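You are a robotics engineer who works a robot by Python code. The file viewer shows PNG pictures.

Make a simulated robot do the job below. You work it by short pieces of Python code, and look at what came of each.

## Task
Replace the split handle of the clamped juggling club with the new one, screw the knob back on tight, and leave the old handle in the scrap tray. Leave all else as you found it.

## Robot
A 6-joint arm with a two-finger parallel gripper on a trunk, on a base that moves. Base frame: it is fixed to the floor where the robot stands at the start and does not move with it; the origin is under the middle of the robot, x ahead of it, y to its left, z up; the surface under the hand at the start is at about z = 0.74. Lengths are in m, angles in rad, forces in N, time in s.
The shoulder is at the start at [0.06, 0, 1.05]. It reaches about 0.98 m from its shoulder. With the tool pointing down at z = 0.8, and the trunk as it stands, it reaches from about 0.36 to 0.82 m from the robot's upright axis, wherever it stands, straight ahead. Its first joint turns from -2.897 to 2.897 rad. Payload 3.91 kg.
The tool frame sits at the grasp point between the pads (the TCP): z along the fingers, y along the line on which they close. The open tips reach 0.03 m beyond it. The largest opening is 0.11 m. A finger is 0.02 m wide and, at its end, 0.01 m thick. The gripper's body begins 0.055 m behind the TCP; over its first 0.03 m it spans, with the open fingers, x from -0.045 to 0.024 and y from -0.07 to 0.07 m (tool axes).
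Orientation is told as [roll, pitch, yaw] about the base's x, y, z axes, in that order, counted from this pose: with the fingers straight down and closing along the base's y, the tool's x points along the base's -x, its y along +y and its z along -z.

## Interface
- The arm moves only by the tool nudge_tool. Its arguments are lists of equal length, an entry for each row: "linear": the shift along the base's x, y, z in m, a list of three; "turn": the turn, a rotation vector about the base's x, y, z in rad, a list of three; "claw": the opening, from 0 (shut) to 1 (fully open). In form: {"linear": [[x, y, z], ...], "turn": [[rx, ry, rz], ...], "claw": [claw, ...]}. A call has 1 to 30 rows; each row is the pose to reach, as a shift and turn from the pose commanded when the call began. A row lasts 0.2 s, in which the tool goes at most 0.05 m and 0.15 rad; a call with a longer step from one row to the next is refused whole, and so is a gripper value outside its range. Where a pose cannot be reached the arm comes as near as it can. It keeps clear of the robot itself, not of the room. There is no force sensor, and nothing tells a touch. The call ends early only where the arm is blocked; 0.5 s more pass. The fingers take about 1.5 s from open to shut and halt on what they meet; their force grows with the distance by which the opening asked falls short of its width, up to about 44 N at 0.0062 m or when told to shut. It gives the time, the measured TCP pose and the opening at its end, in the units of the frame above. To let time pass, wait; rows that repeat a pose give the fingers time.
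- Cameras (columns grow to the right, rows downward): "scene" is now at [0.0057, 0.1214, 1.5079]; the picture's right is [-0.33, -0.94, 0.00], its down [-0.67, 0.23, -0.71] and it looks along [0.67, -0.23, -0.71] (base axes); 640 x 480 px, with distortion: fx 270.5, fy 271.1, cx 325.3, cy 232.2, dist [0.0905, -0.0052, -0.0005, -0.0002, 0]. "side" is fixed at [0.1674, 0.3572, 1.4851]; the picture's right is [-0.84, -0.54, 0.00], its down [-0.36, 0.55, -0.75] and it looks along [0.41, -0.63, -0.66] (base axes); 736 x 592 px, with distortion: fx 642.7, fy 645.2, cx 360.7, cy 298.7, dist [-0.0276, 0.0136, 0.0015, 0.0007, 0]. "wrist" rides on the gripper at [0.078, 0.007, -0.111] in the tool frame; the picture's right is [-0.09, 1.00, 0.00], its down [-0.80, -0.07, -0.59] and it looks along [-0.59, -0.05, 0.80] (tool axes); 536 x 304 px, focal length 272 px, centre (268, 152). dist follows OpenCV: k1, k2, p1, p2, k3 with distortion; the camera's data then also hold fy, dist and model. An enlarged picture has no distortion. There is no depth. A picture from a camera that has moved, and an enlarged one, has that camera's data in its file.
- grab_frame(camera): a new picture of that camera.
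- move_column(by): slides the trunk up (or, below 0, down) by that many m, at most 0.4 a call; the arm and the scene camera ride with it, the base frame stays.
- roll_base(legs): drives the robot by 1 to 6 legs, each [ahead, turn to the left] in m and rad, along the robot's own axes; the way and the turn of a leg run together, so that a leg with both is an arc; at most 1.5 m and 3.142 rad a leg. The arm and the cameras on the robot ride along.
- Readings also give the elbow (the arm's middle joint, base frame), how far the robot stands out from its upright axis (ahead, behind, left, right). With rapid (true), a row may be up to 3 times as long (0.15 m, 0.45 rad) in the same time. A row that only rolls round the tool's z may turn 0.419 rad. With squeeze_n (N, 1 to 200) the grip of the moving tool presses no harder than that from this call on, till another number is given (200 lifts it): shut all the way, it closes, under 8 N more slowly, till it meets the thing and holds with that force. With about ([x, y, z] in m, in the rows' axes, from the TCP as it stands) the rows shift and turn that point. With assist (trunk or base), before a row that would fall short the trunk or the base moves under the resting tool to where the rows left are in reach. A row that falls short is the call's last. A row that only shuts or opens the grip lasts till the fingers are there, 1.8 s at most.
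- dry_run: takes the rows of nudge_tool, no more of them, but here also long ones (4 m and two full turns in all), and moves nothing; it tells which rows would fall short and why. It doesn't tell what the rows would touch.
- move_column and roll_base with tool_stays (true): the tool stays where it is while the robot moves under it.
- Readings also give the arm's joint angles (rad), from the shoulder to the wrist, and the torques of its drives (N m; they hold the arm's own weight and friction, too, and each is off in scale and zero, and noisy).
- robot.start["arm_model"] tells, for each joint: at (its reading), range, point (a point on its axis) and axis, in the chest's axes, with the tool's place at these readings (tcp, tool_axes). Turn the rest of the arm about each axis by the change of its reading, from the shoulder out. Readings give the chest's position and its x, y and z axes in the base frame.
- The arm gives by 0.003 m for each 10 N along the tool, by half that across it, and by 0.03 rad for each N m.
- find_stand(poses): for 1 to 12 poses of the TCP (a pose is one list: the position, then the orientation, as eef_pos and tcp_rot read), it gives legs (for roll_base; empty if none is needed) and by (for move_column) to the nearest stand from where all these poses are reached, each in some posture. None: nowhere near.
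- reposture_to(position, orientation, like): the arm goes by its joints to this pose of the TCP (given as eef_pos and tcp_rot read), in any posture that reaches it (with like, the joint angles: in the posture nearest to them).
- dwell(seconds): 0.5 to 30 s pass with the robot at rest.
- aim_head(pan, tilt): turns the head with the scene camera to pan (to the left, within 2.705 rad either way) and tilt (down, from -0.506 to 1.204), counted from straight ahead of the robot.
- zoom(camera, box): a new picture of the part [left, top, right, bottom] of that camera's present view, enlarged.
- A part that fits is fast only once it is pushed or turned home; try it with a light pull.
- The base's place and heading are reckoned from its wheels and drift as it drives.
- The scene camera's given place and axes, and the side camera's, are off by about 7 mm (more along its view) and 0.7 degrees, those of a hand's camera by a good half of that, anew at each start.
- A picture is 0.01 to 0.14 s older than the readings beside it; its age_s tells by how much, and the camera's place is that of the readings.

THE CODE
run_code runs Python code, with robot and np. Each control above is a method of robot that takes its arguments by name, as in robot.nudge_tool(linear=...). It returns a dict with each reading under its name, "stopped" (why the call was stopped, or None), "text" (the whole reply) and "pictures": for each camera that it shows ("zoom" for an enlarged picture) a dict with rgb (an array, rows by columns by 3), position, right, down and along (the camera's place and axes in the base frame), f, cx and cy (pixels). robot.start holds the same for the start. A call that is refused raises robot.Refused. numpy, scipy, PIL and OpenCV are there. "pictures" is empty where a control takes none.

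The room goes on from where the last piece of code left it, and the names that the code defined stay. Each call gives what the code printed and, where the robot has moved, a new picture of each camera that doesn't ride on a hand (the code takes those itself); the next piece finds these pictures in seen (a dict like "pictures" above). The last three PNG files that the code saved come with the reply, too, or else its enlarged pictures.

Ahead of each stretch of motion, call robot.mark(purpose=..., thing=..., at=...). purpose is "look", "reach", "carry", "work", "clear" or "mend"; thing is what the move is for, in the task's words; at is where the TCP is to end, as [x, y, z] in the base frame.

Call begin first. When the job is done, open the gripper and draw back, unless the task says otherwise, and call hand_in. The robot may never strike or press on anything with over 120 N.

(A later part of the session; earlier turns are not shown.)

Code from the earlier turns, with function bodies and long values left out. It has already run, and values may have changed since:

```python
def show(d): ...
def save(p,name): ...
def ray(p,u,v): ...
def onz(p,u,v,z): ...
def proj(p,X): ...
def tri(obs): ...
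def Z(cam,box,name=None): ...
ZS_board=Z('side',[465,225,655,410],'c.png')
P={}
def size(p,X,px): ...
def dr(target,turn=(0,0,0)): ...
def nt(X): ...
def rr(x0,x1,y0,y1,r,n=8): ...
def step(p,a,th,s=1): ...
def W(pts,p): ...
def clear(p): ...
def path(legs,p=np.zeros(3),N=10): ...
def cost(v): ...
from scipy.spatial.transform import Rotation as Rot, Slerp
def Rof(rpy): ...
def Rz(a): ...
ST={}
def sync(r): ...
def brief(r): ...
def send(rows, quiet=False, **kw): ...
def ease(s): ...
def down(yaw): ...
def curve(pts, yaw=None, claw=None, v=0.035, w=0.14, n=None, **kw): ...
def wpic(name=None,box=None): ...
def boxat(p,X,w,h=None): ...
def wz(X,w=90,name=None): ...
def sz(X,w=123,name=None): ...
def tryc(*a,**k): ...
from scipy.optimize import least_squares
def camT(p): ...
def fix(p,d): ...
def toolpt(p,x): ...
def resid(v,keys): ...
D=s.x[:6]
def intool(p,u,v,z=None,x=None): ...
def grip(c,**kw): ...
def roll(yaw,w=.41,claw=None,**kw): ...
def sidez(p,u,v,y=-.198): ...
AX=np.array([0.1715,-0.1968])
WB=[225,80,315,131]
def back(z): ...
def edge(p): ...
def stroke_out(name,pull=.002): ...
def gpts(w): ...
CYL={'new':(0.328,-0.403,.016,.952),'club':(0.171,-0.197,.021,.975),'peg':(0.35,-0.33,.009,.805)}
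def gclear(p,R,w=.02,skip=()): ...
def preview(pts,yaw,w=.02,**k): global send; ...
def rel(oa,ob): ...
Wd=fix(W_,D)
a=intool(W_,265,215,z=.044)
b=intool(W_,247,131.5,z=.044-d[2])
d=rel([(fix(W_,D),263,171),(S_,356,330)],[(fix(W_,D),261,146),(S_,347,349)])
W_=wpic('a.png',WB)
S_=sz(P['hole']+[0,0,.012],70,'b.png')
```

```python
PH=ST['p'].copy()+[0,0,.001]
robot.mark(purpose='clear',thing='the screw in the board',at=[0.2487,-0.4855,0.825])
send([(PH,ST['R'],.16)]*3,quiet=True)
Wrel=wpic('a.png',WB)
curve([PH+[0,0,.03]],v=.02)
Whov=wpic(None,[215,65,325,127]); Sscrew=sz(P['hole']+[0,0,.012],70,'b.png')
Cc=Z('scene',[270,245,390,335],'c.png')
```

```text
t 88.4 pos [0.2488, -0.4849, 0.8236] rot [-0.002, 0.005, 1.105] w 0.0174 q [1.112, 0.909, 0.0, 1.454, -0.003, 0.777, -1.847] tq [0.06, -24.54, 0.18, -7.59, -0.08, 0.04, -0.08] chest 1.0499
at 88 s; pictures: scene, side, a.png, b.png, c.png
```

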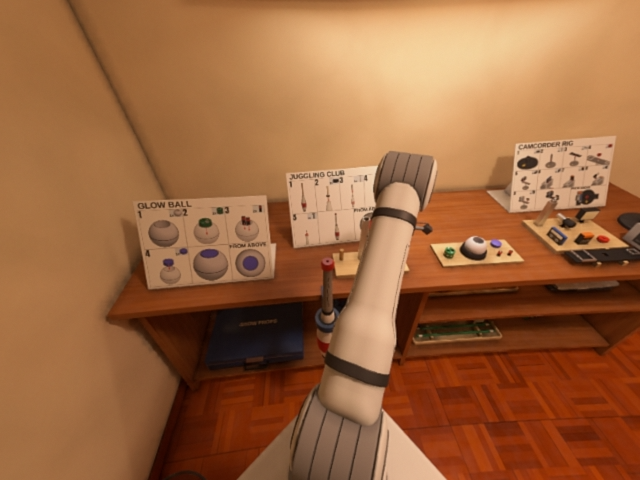

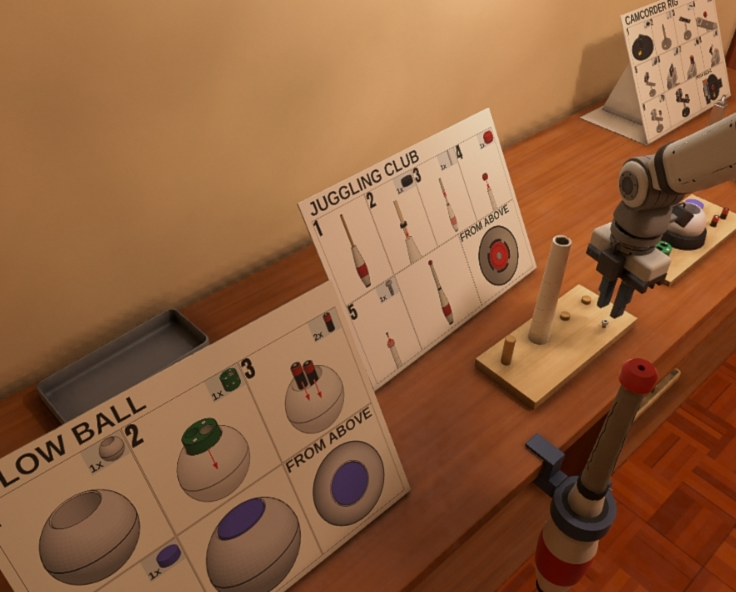

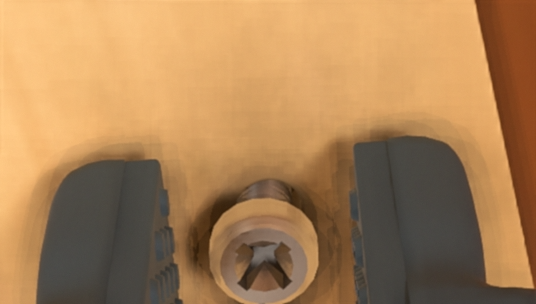

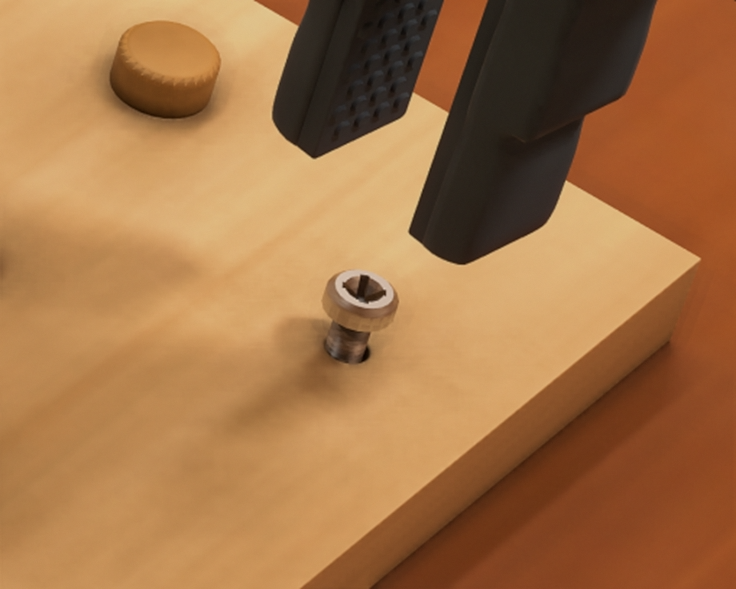

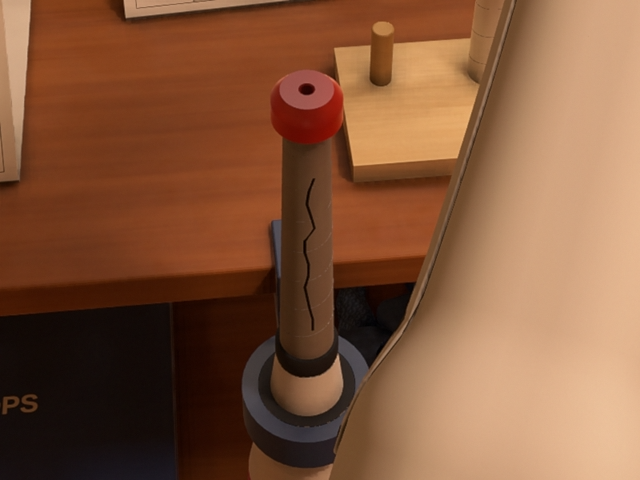

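```python
def onaxis(p,u,v,ax,r=0):
    # height at which the ray passes the near side (radius r) of a vertical axis
    o,d=ray(p,u,v);h=np.linalg.norm(d[:2]);s=((np.array(ax)-o[:2])@d[:2]/h-r)/h
    X=o+d*s;return X,np.cross(np.r_[d[:2]/h,0],np.r_[np.array(ax)-o[:2],0])[2]
Ck=Z('scene',[288,247,368,307],'a.png')
Sk=sz(np.array([.1694,-.198,.88]),200,'b.png')
Sk2=sz(np.array([.1694,-.198,.96]),70,'c.png')
t=onz(Cc,306.5,89,.973);print(t)
ax=t[:2]
for n,u,v,r in [('cyl bottom',307,143,.02),('handle bottom',307,361,.017),('ring bottom',307,377,.018)]: print(n,onaxis(Cc,u,v,ax,r))
print('knob d',size(Cc,t,72),'handle top d',size(Cc,t-[0,0,.05],49),'bottom',size(Cc,t-[0,0,.21],56))
```

```text
[ 0.1736 -0.2038  0.973 ]
cyl bottom (array([ 0.1549, -0.1966,  0.954 ]), np.float64(0.0004791740532914812))
handle bottom (array([ 0.1573, -0.1987,  0.7548]), np.float64(0.0015579367686055223))
ring bottom (array([ 0.1564, -0.1984,  0.7393]), np.float64(0.0016515664216286696))
knob d 0.0371919886114476 handle top d 0.026399107792132285 bottom 0.03414899019152092
at 88 s; pictures: a.png, b.png, c.png
```

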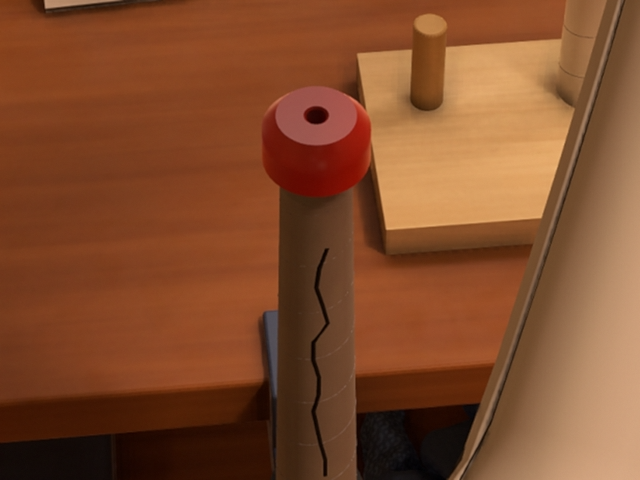

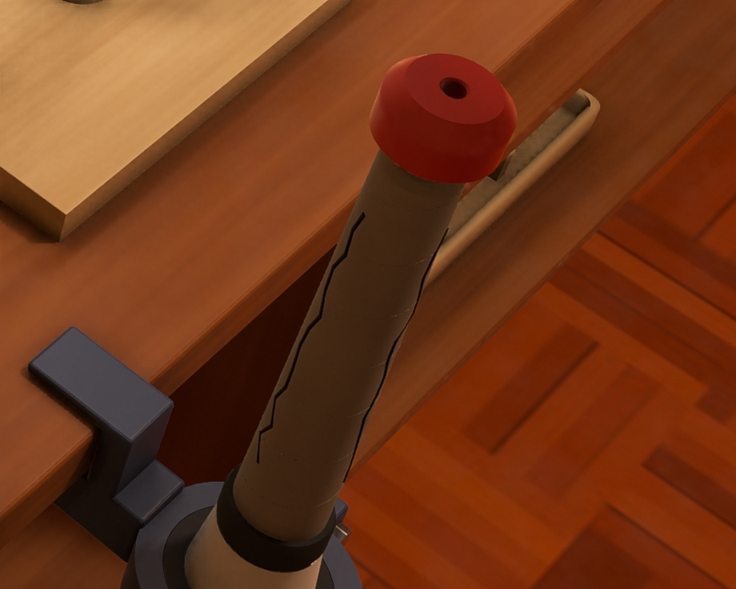

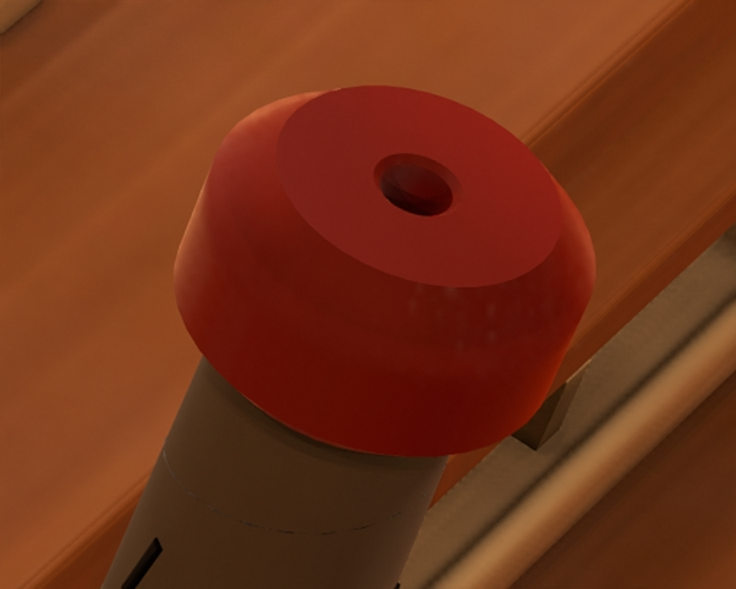

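```python
robot.mark(purpose='reach',thing='the knob',at=[0.171,-0.197,0.98])
pts=[[0.215,-0.49,0.99],[0.18,-0.38,1.10],[AX[0],AX[1]-.02,1.09],[AX[0],AX[1],1.025]]
preview(pts,0.0,w=.055)
curve(pts,yaw=0.0,claw=.5)
W_=wpic('a.png',[205,55,335,129])
```

```text
17 {'new': (np.float64(0.0374), 0), 'club': (np.float64(0.021), 16), 'peg': (np.float64(0.1486), 0)}
t 92.2 pos [0.1703, -0.196, 1.0244] rot [0.002, -0.003, 0.001] w 0.0545 q [0.71, 0.152, 0.0, 2.117, 0.003, 0.871, -0.346] tq [0.43, -12.69, 0.05, -8.13, -0.02, 0.05, -0.08] chest 1.05
at 92 s; pictures: scene, side, a.png
```

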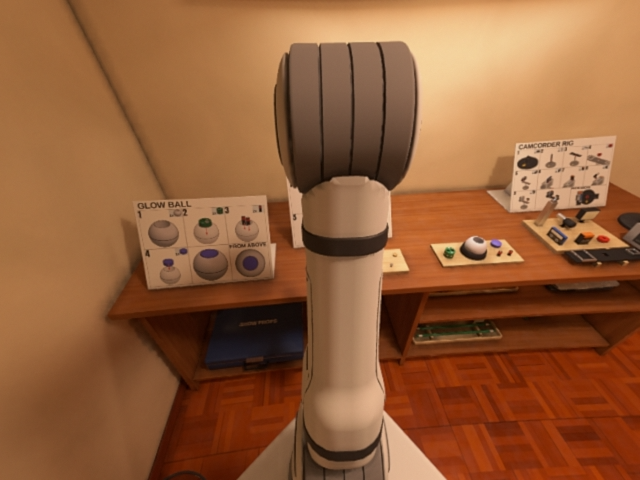

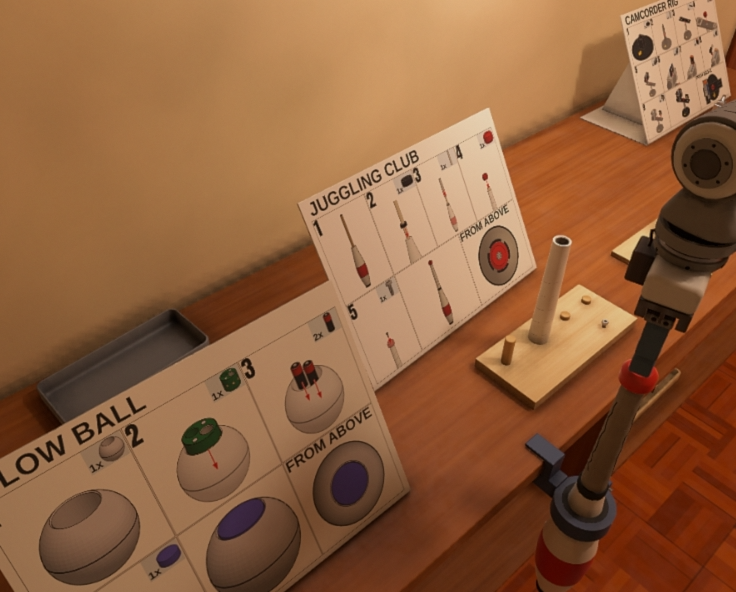

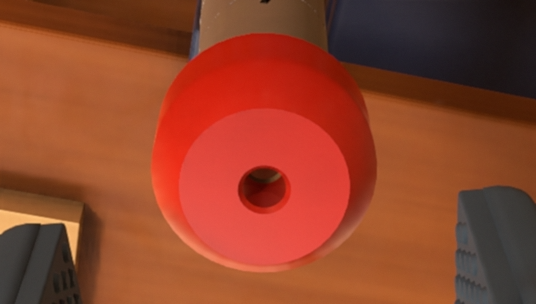

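```python
print(intool(W_,265,189.5,z=1.025-.973))
ZK=0.979
curve([[AX[0],AX[1],ZK]],v=.02)
grip(0.25)
WK0=wpic('a.png',[195,70,345,200])
robot.mark(purpose='work',thing='the knob (lift off)',at=[0.171,-0.197,1.02])
curve([[AX[0],AX[1],ZK+.04]],v=.008)
WK1=wpic('b.png',[195,70,345,200]); SK1=sz(np.array([.1694,-.198,.975]),90,'c.png')
```

```text
[ 0.0003 -0.0003  0.052 ]
t 93.1 pos [0.1714, -0.1964, 0.9779] rot [0.004, -0.003, 0.003] w 0.0545 q [0.71, 0.23, 0.0, 2.169, 0.005, 0.742, -0.349] tq [-0.17, -13.44, 0.14, -6.86, -0.07, -0.05, -0.06] chest 1.05  
t 93.8 pos [0.1712, -0.1963, 0.9778] rot [0.004, -0.003, 0.003] w 0.0362 q [0.71, 0.23, 0.0, 2.169, 0.005, 0.742, -0.349] tq [-0.05, -13.42, -0.01, -7.19, -0.08, -0.07, -0.05] chest 1.0499  
t 95.5 pos [0.1715, -0.196, 1.0186] rot [0.004, -0.003, 0.003] w 0.0362 q [0.71, 0.162, 0.0, 2.124, 0.005, 0.853, -0.347] tq [0.02, -12.26, -0.03, -8.03, -0.06, 0.06, -0.05] chest 1.0499
at 96 s; pictures: scene, side, a.png, b.png, c.png
```

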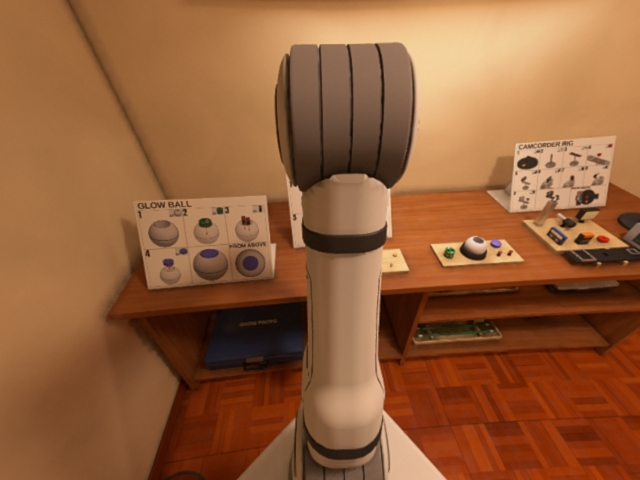

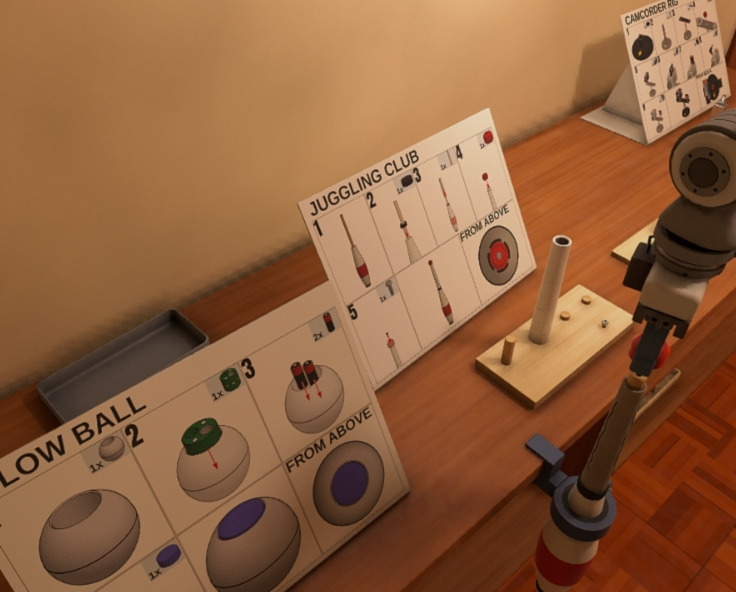

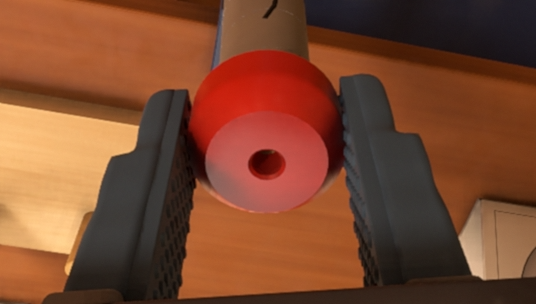

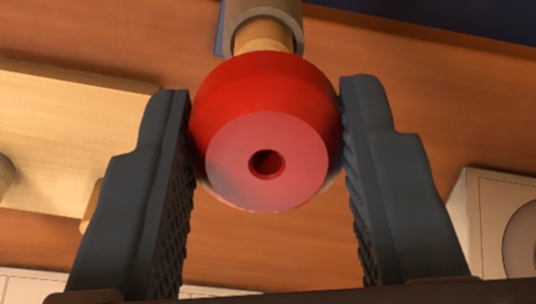

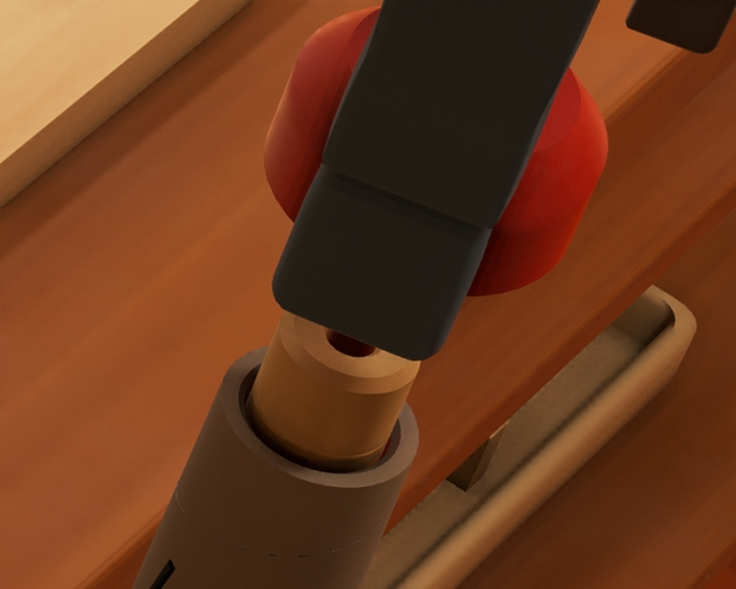

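```python
print('handle top',sidez(SK1,321,417),'dowel top',sidez(SK1,352,338))
a=onz(Sscrew,700,259,.7665);print('board corner',a, onaxis(Sscrew,670,341,a[:2]))
robot.mark(purpose='carry',thing='the knob, to the desk beside the board',at=[0.35,-0.19,0.78])
pts=[[0.26,-0.195,1.04],[0.36,-0.19,0.99],[0.35,-0.19,0.80]]
preview(pts,0.0,w=.04)
curve(pts)
Wf=wpic('a.png');S_=sz(np.array([.35,-.19,.76]),123,'b.png'); Sd=sz(np.array([.1694,-.198,.955]),70,'c.png')
```

```text
handle top [ 0.1686 -0.198   0.9509] dowel top [ 0.1689 -0.198   0.9665]
board corner [ 0.205  -0.5354  0.7665] (array([ 0.2047, -0.5354,  0.7488]), np.float64(0.000272392822451957))
13 {'new': (np.float64(0.1246), 8), 'club': (np.float64(0.0169), 0), 'peg': (np.float64(0.0773), 12)}
t 98.6 pos [0.3478, -0.1897, 0.7996] rot [0.004, -0.003, 0.003] w 0.0362 q [0.597, 0.859, 0.0, 1.656, 0.005, 0.623, -0.236] tq [-0.46, -23.37, 0.11, -6.97, -0.03, 0.06, -0.01] chest 1.05
at 99 s; pictures: scene, side, a.png, b.png, c.png
```

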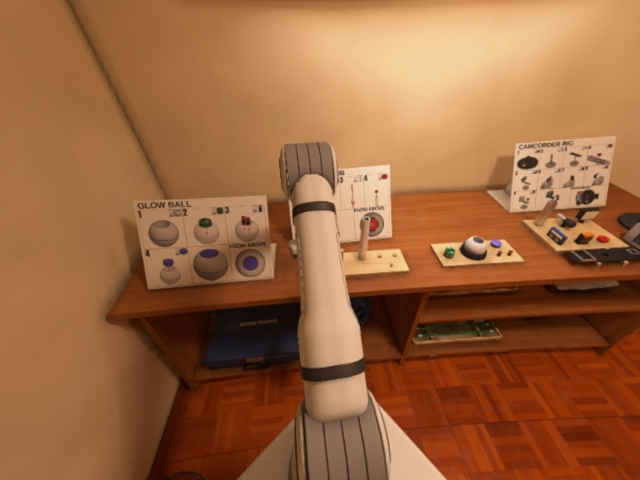

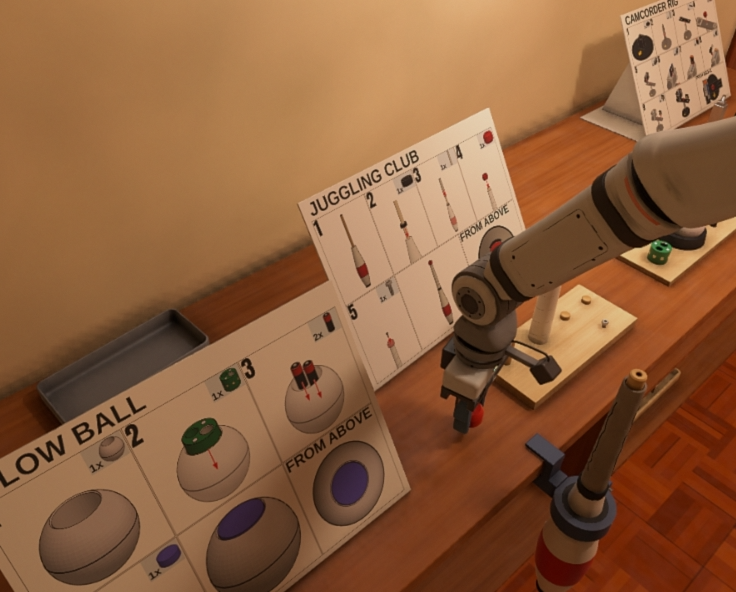

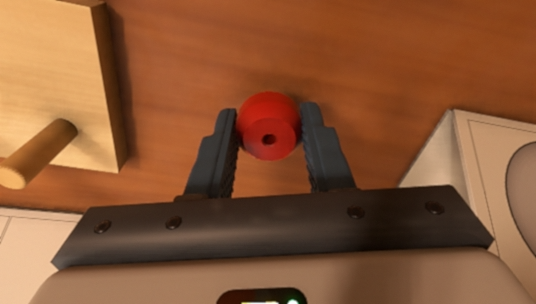

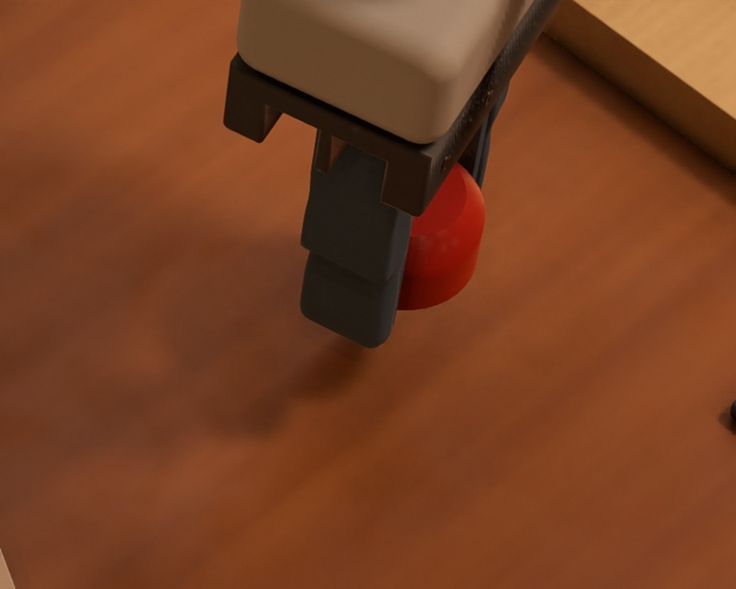

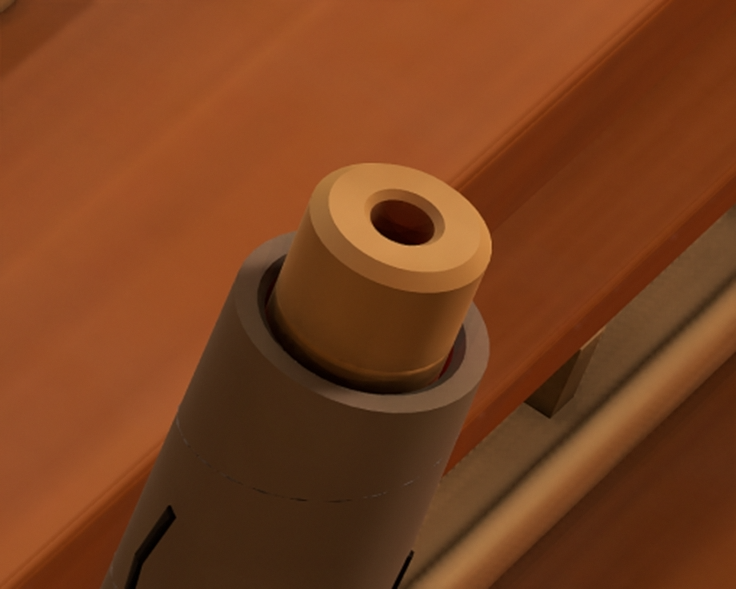

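```python
curve([[0.35,-0.19,0.7718]],v=.008)
WK2=wpic('a.png',[195,70,345,200]); S_=sz(np.array([.35,-.19,.76]),90,'b.png')
```

```text
t 100.0 pos [0.3494, -0.1888, 0.7726] rot [0.004, -0.003, 0.003] w 0.0362 q [0.595, 0.913, 0.0, 1.646, 0.005, 0.583, -0.236] tq [-0.03, -22.86, -0.06, -6.43, -0.15, -0.14, -0.02] chest 1.05
at 100 s; pictures: scene, side, a.png, b.png
```

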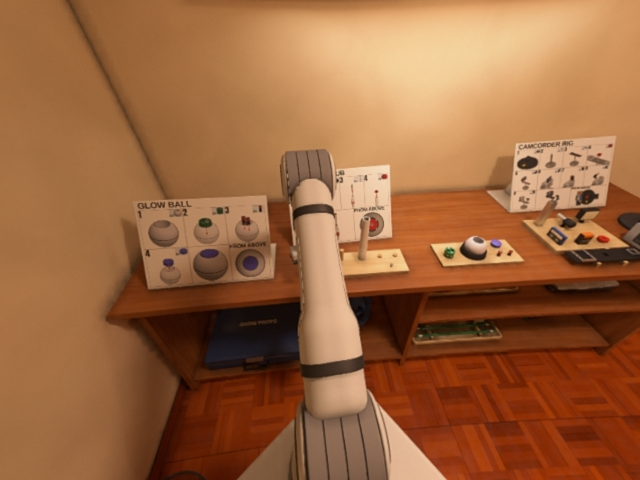

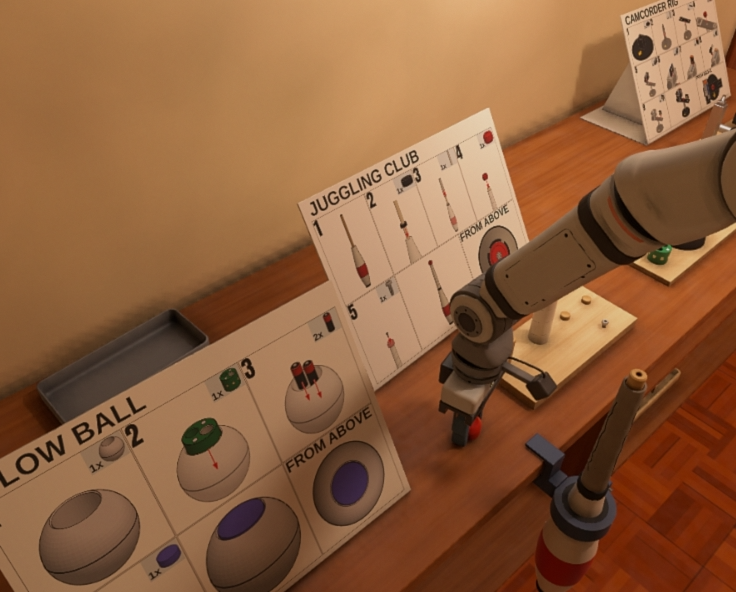

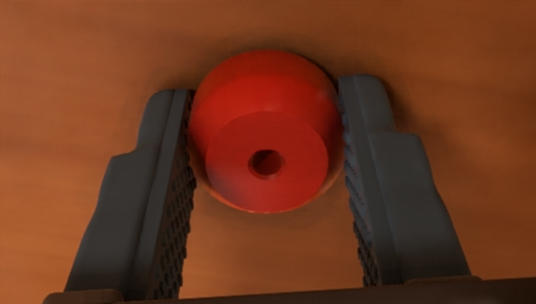

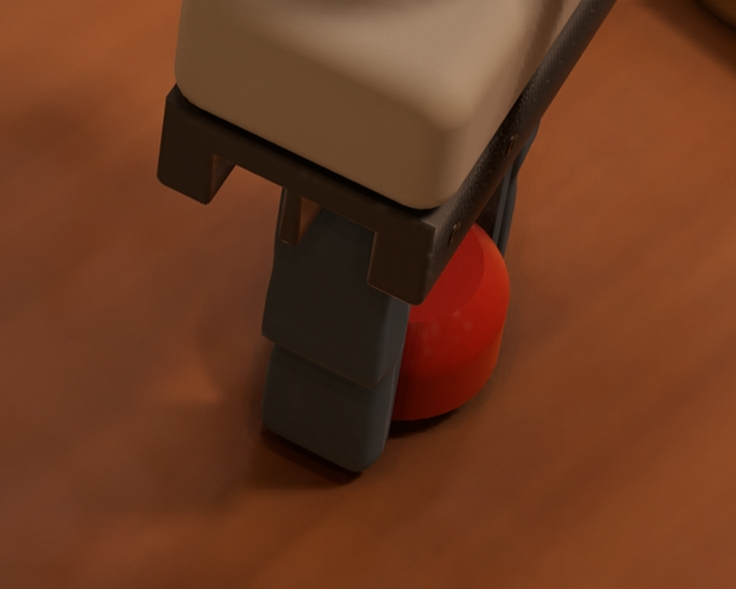

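```python
PK=np.array([0.35,-0.19,0.7722])
robot.mark(purpose='clear',thing='the knob',at=[0.35,-0.19,0.83])
send([(PK,ST['R'],.47)]*3,quiet=True)
WK3=wpic(None,[195,70,345,200])
robot.mark(purpose='reach',thing='the split handle',at=[0.171,-0.197,0.94])
pts=[[0.35,-0.19,1.0],[0.33,-0.19,1.07],[AX[0],AX[1],1.10],[AX[0],AX[1],1.0]]
preview(pts,0.0,w=.05)
curve(pts,claw=.42)
W_=wpic('a.png',[205,55,335,129]); Wdowel=W_
ZH=0.939
curve([[AX[0],AX[1],ZH]],v=.025)
grip(0.15)
WH0=wpic('b.png',[175,0,365,200]); SH0=sz(np.array([.1694,-.198,.85]),260,'c.png')
```

```text
16 {'new': (np.float64(0.125), 4), 'club': (np.float64(0.0038), 15), 'peg': (np.float64(0.0703), 0)}
t 104.9 pos [0.1693, -0.1966, 0.9993] rot [0.004, -0.003, 0.003] w 0.046 q [0.71, 0.192, 0.0, 2.149, 0.005, 0.801, -0.349] tq [-0.32, -13.01, 0.05, -7.26, -0.17, -0.1, -0.01] chest 1.05  
t 106.0 pos [0.1697, -0.1962, 0.9381] rot [0.004, -0.003, 0.003] w 0.046 q [0.712, 0.305, 0.0, 2.204, 0.005, 0.632, -0.351] tq [-0.61, -13.88, -0.06, -6.31, -0.06, -0.11, -0.02] chest 1.05  
t 106.8 pos [0.1697, -0.196, 0.938] rot [0.004, -0.003, 0.003] w 0.0251 q [0.712, 0.305, 0.0, 2.204, 0.005, 0.63, -0.351] tq [-0.07, -14.4, 0.06, -6.4, -0.1, -0.02, -0.06] chest 1.0499
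at 107 s; pictures: scene, side, a.png, b.png, c.png
```

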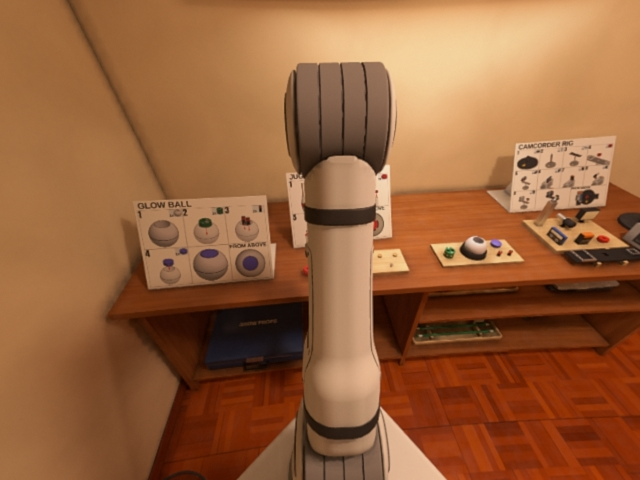

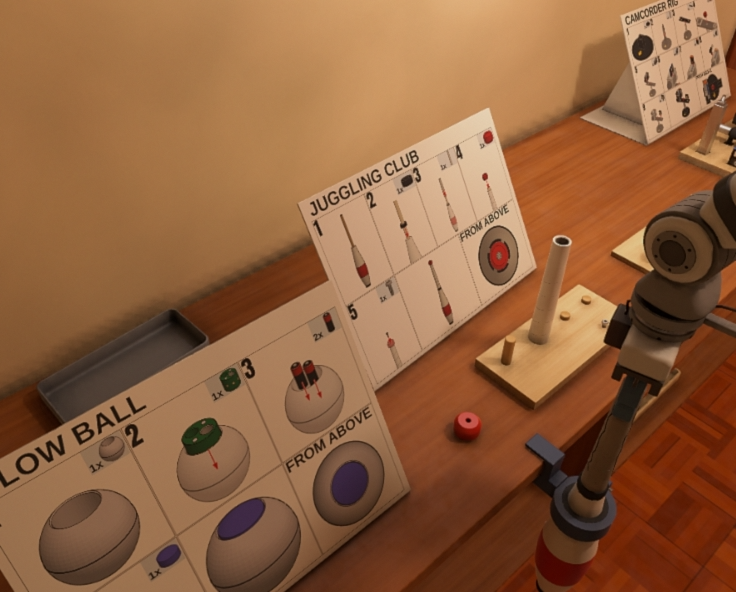

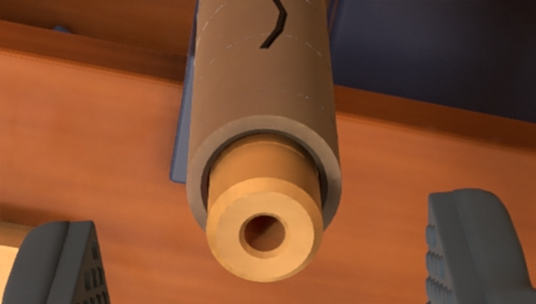

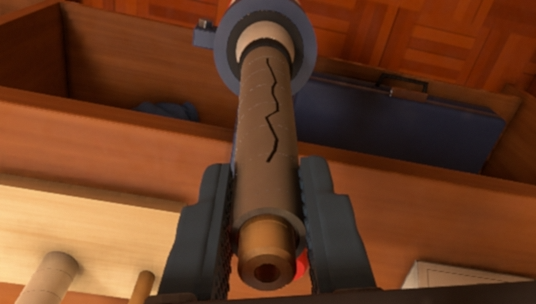

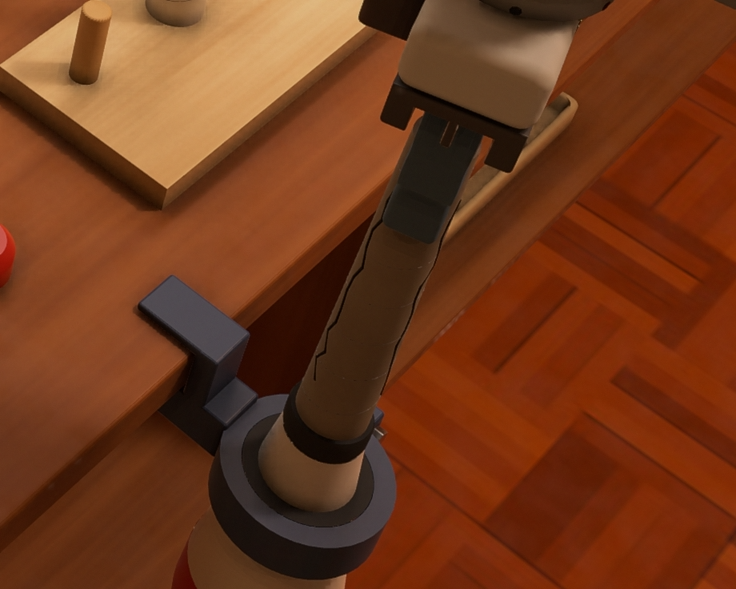

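```python
robot.mark(purpose='work',thing='the split handle (pull off)',at=[0.171,-0.197,1.17])
r=curve([[AX[0],AX[1],ZH+.03]],v=.008)
S_=sz(np.array([.1694,-.198,.80]),160,'a.png')
if not r['stopped'] and abs(r['eef_pos'][2]-ST['p'][2])<.003:
    curve([[AX[0],AX[1],1.165]],v=.02)
WH1=wpic('b.png',[215,0,325,62]); SH1=sz(np.array([.1694,-.198,.98]),90,'c.png')
```

```text
t 108.1 pos [0.1706, -0.1967, 0.9686] rot [0.002, -0.003, 0.003] w 0.025 q [0.71, 0.246, 0.0, 2.18, 0.005, 0.714, -0.349] tq [-0.08, -13.3, 0.06, -7.24, -0.08, 0.04, -0.04] chest 1.0499  
t 111.1 pos [0.1706, -0.197, 1.1659] rot [0.002, -0.003, 0.003] w 0.025 q [0.71, 0.01, 0.0, 1.878, 0.003, 1.253, -0.346] tq [-0.18, -10.24, 0.0, -9.38, -0.08, 0.01, -0.03] chest 1.0499
at 111 s; pictures: scene, side, a.png, b.png, c.png
```

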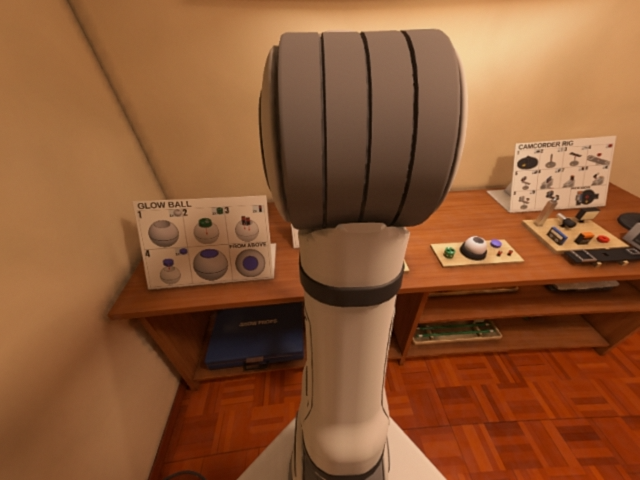

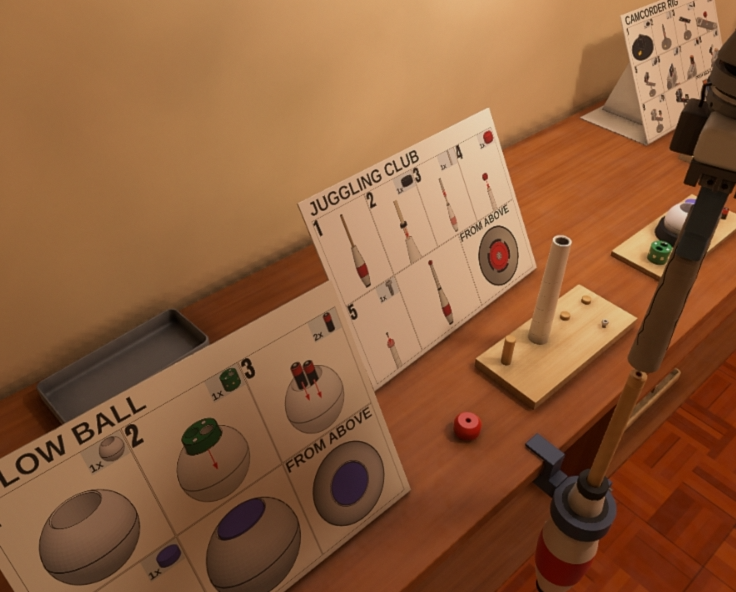

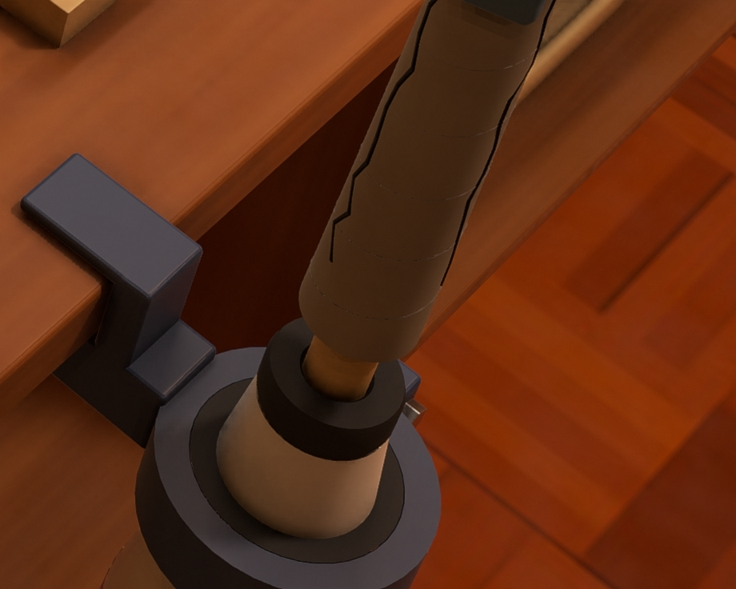

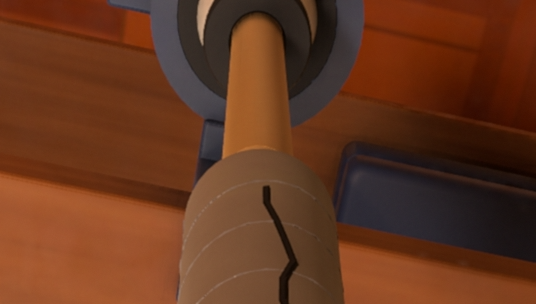

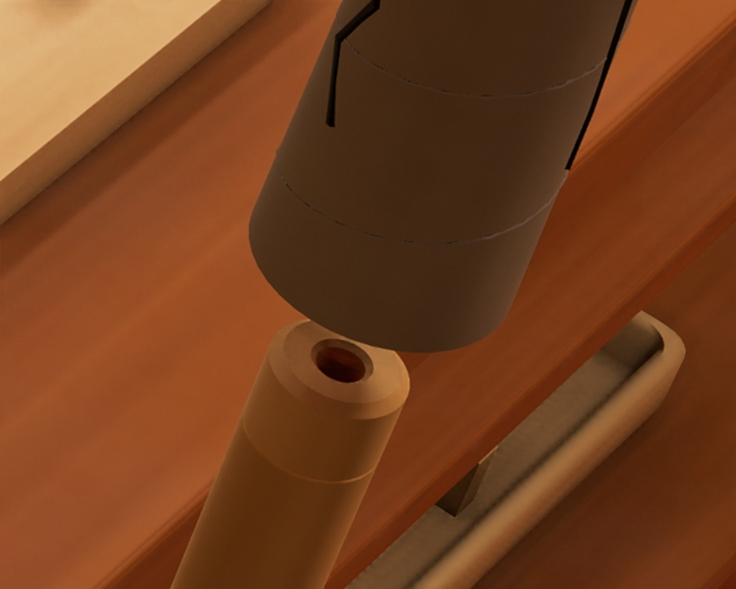

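```python
Skn=sz(np.array([.35,-.19,.765]),70,'a.png')
Spg=sz(np.array([.35,-.33,.785]),70,'b.png')
Snh=sz(np.array([.326,-.404,.955]),70,'c.png')
```

```text
at 111 s; pictures: a.png, b.png, c.png
```

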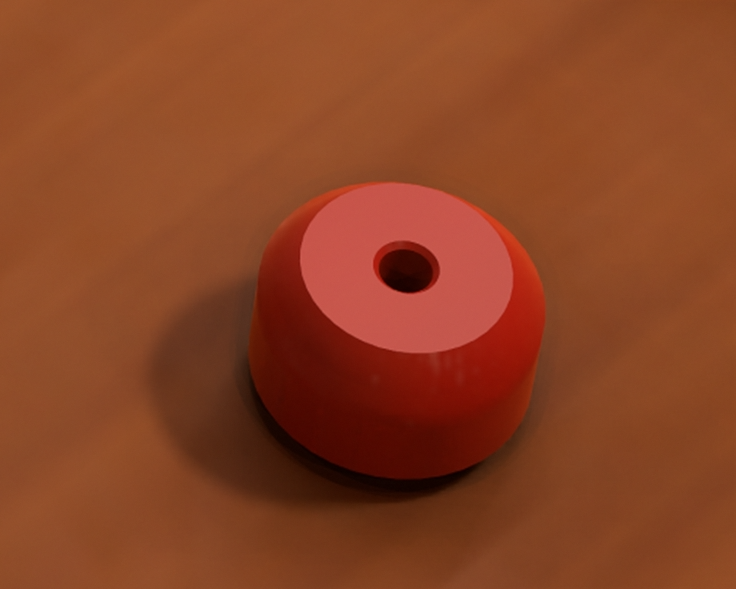

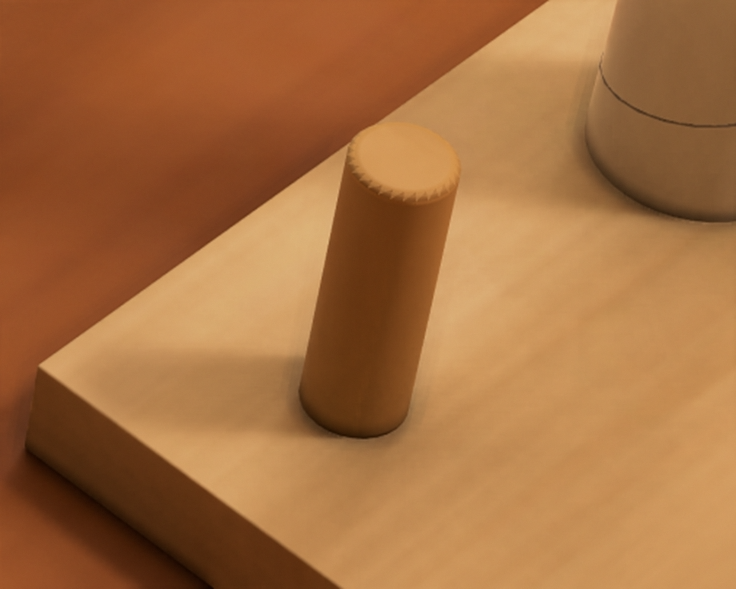

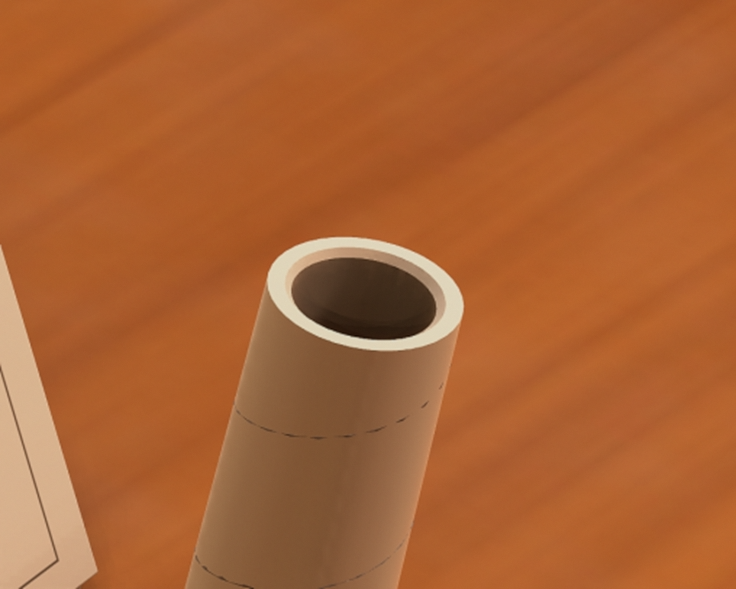

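```python
def fixs(p,d):
    q=dict(p);q['position']=p['position']+d[:3];R_=Rot.from_rotvec(d[3:]).as_matrix()
    for k in('right','down','along'): q[k]=R_@p[k]
    return q
KN=[(Sk2,417,184,[AX[0],AX[1],.973]),(Skn,406.5,266.5,[.35,-.19,.766]),(Sscrew,347,349,[.2487,-.4855,.758])]
def rs(d):
    out=list(d[:3]/.008)+list(d[3:]/.012)
    for p,u,v,X in KN:
        q=fixs(p,d);out+=list((proj(q,X)-[u,v])*((X-q['position'])@q['along'])/q['f']/.0005)
    return np.array(out)
s=least_squares(rs,np.zeros(6));DS=s.x;print(DS,s.fun.round(1))
pb=onz(fixs(Spg,DS),355,398,.758);print('peg base',pb,'top',onaxis(fixs(Spg,DS),404,159,pb[:2]),'d',size(Spg,pb,109))
print('new base',onz(fixs(ZS_board,DS),298,355,.758),'new top',onz(fixs(Snh,DS),365.5,293.5,.948))
print('old bottom',sidez(fixs(SH1,DS),382,262,AX[1]),'dowel top',sidez(fixs(SH1,DS),341,359,AX[1]))
print('wrist peg',onz(fix(Wf,D),65,130,.758),onz(fix(Wf,D),12,177,.803))
```

```text
[ 0.0011  0.0004  0.002   0.0067 -0.0026 -0.0003] [ 0.1  0.1  0.3  0.6 -0.2 -0.   0.1 -0.1 -0.1 -0.   0.   0.1]
peg base [ 0.3524 -0.3285  0.758 ] top (array([ 0.3526, -0.3285,  0.8076]), np.float64(-0.00018575255881148056)) d 0.015997752600719294
new base [ 0.33   -0.4072  0.758 ] new top [ 0.3299 -0.4063  0.948 ]
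old bottom [ 0.1716 -0.1968  0.9822] dowel top [ 0.1716 -0.1968  0.9631]
wrist peg [ 0.3534 -0.3257  0.758 ] [ 0.3542 -0.3271  0.803 ]
at 111 s; pictures: none, as the robot has not moved
```

```python
PG=np.array([0.3525,-0.3282])
CYL['new']=(0.33,-0.4065,.016,.948)
robot.mark(purpose='carry',thing='the split handle, to the spare peg',at=[0.3525,-0.328,0.941])
pts=[[0.27,-0.25,1.19],[PG[0],PG[1],1.13],[PG[0],PG[1],1.0]]
preview(pts,0.0,w=.025)
curve(pts,v=.03)
W_=wpic('a.png',[215,0,325,62]); S_=sz(np.array([.35,-.33,.82]),90,'b.png'); C_=Z('scene',[300,215,380,275],'c.png')
```

```text
12 {'new': (np.float64(0.038), 11), 'club': (np.float64(0.1555), 11), 'peg': (np.float64(0.165), 11)}
t 114.3 pos [0.3514, -0.327, 1.0004] rot [0.002, -0.003, 0.003] w 0.025 q [0.812, 0.665, 0.0, 1.381, 0.003, 1.094, -0.449] tq [0.16, -23.17, -0.02, -8.45, -0.07, -0.01, -0.07] chest 1.05
at 114 s; pictures: scene, side, a.png, b.png, c.png
```

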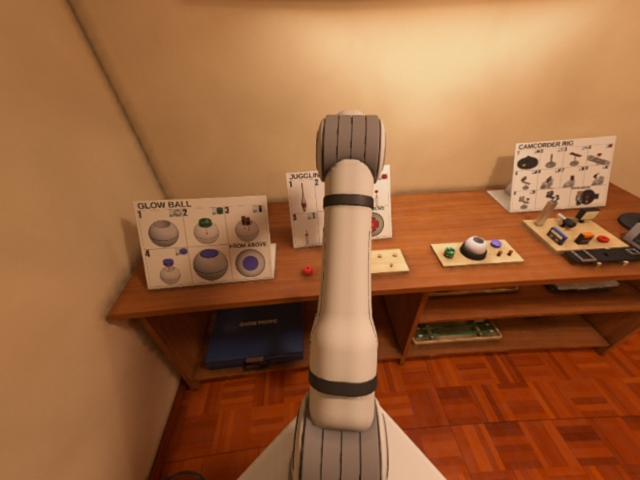

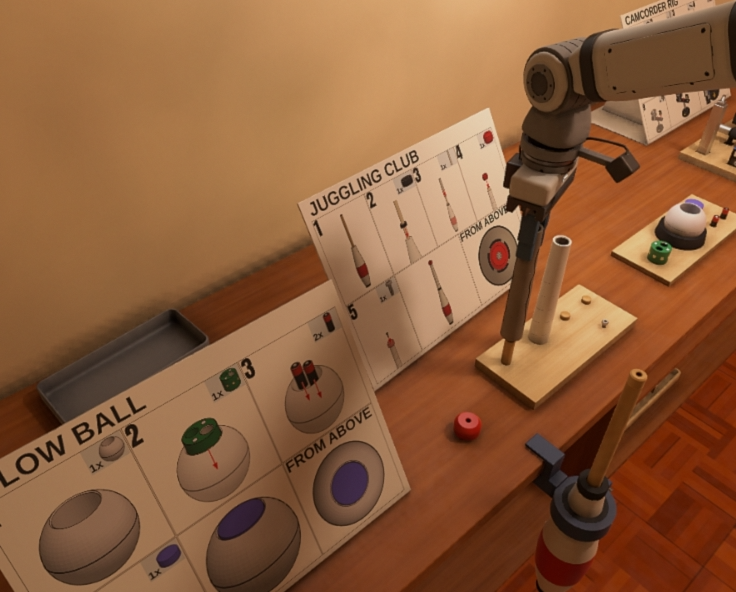

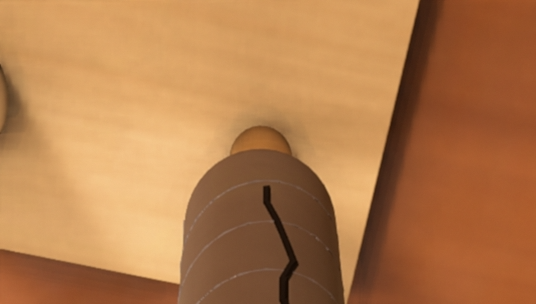

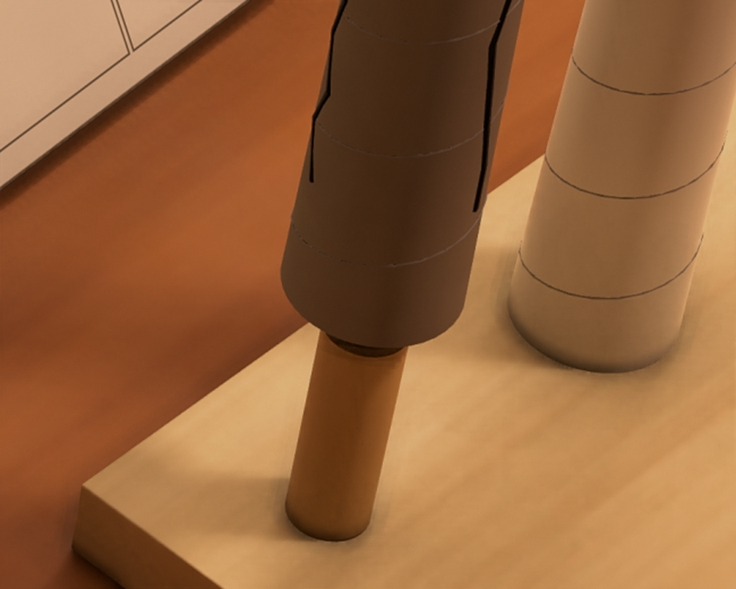

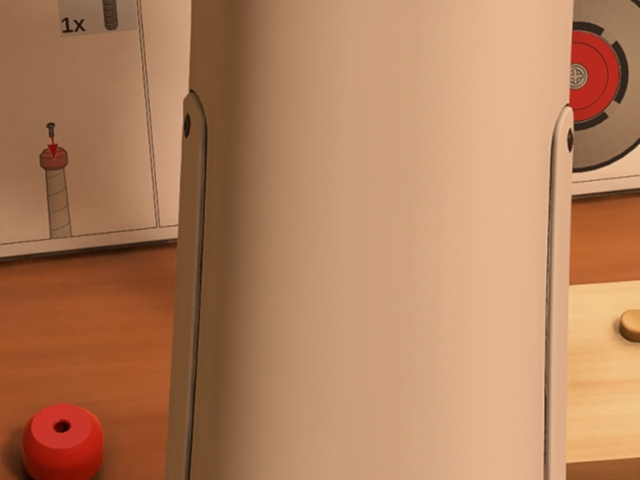

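```python
PG=PG+[0,.0004]
curve([[PG[0],PG[1],0.985],[PG[0],PG[1],0.9405]],v=.01)
S_=sz(np.array([.35,-.33,.79]),90,'a.png')
```

```text
t 116.1 pos [0.3522, -0.3266, 0.9405] rot [0.004, -0.003, 0.003] w 0.025 q [0.812, 0.733, 0.0, 1.433, 0.003, 0.976, -0.449] tq [-0.09, -23.77, 0.02, -8.33, -0.07, -0.07, -0.08] chest 1.05
at 116 s; pictures: scene, side, a.png
```

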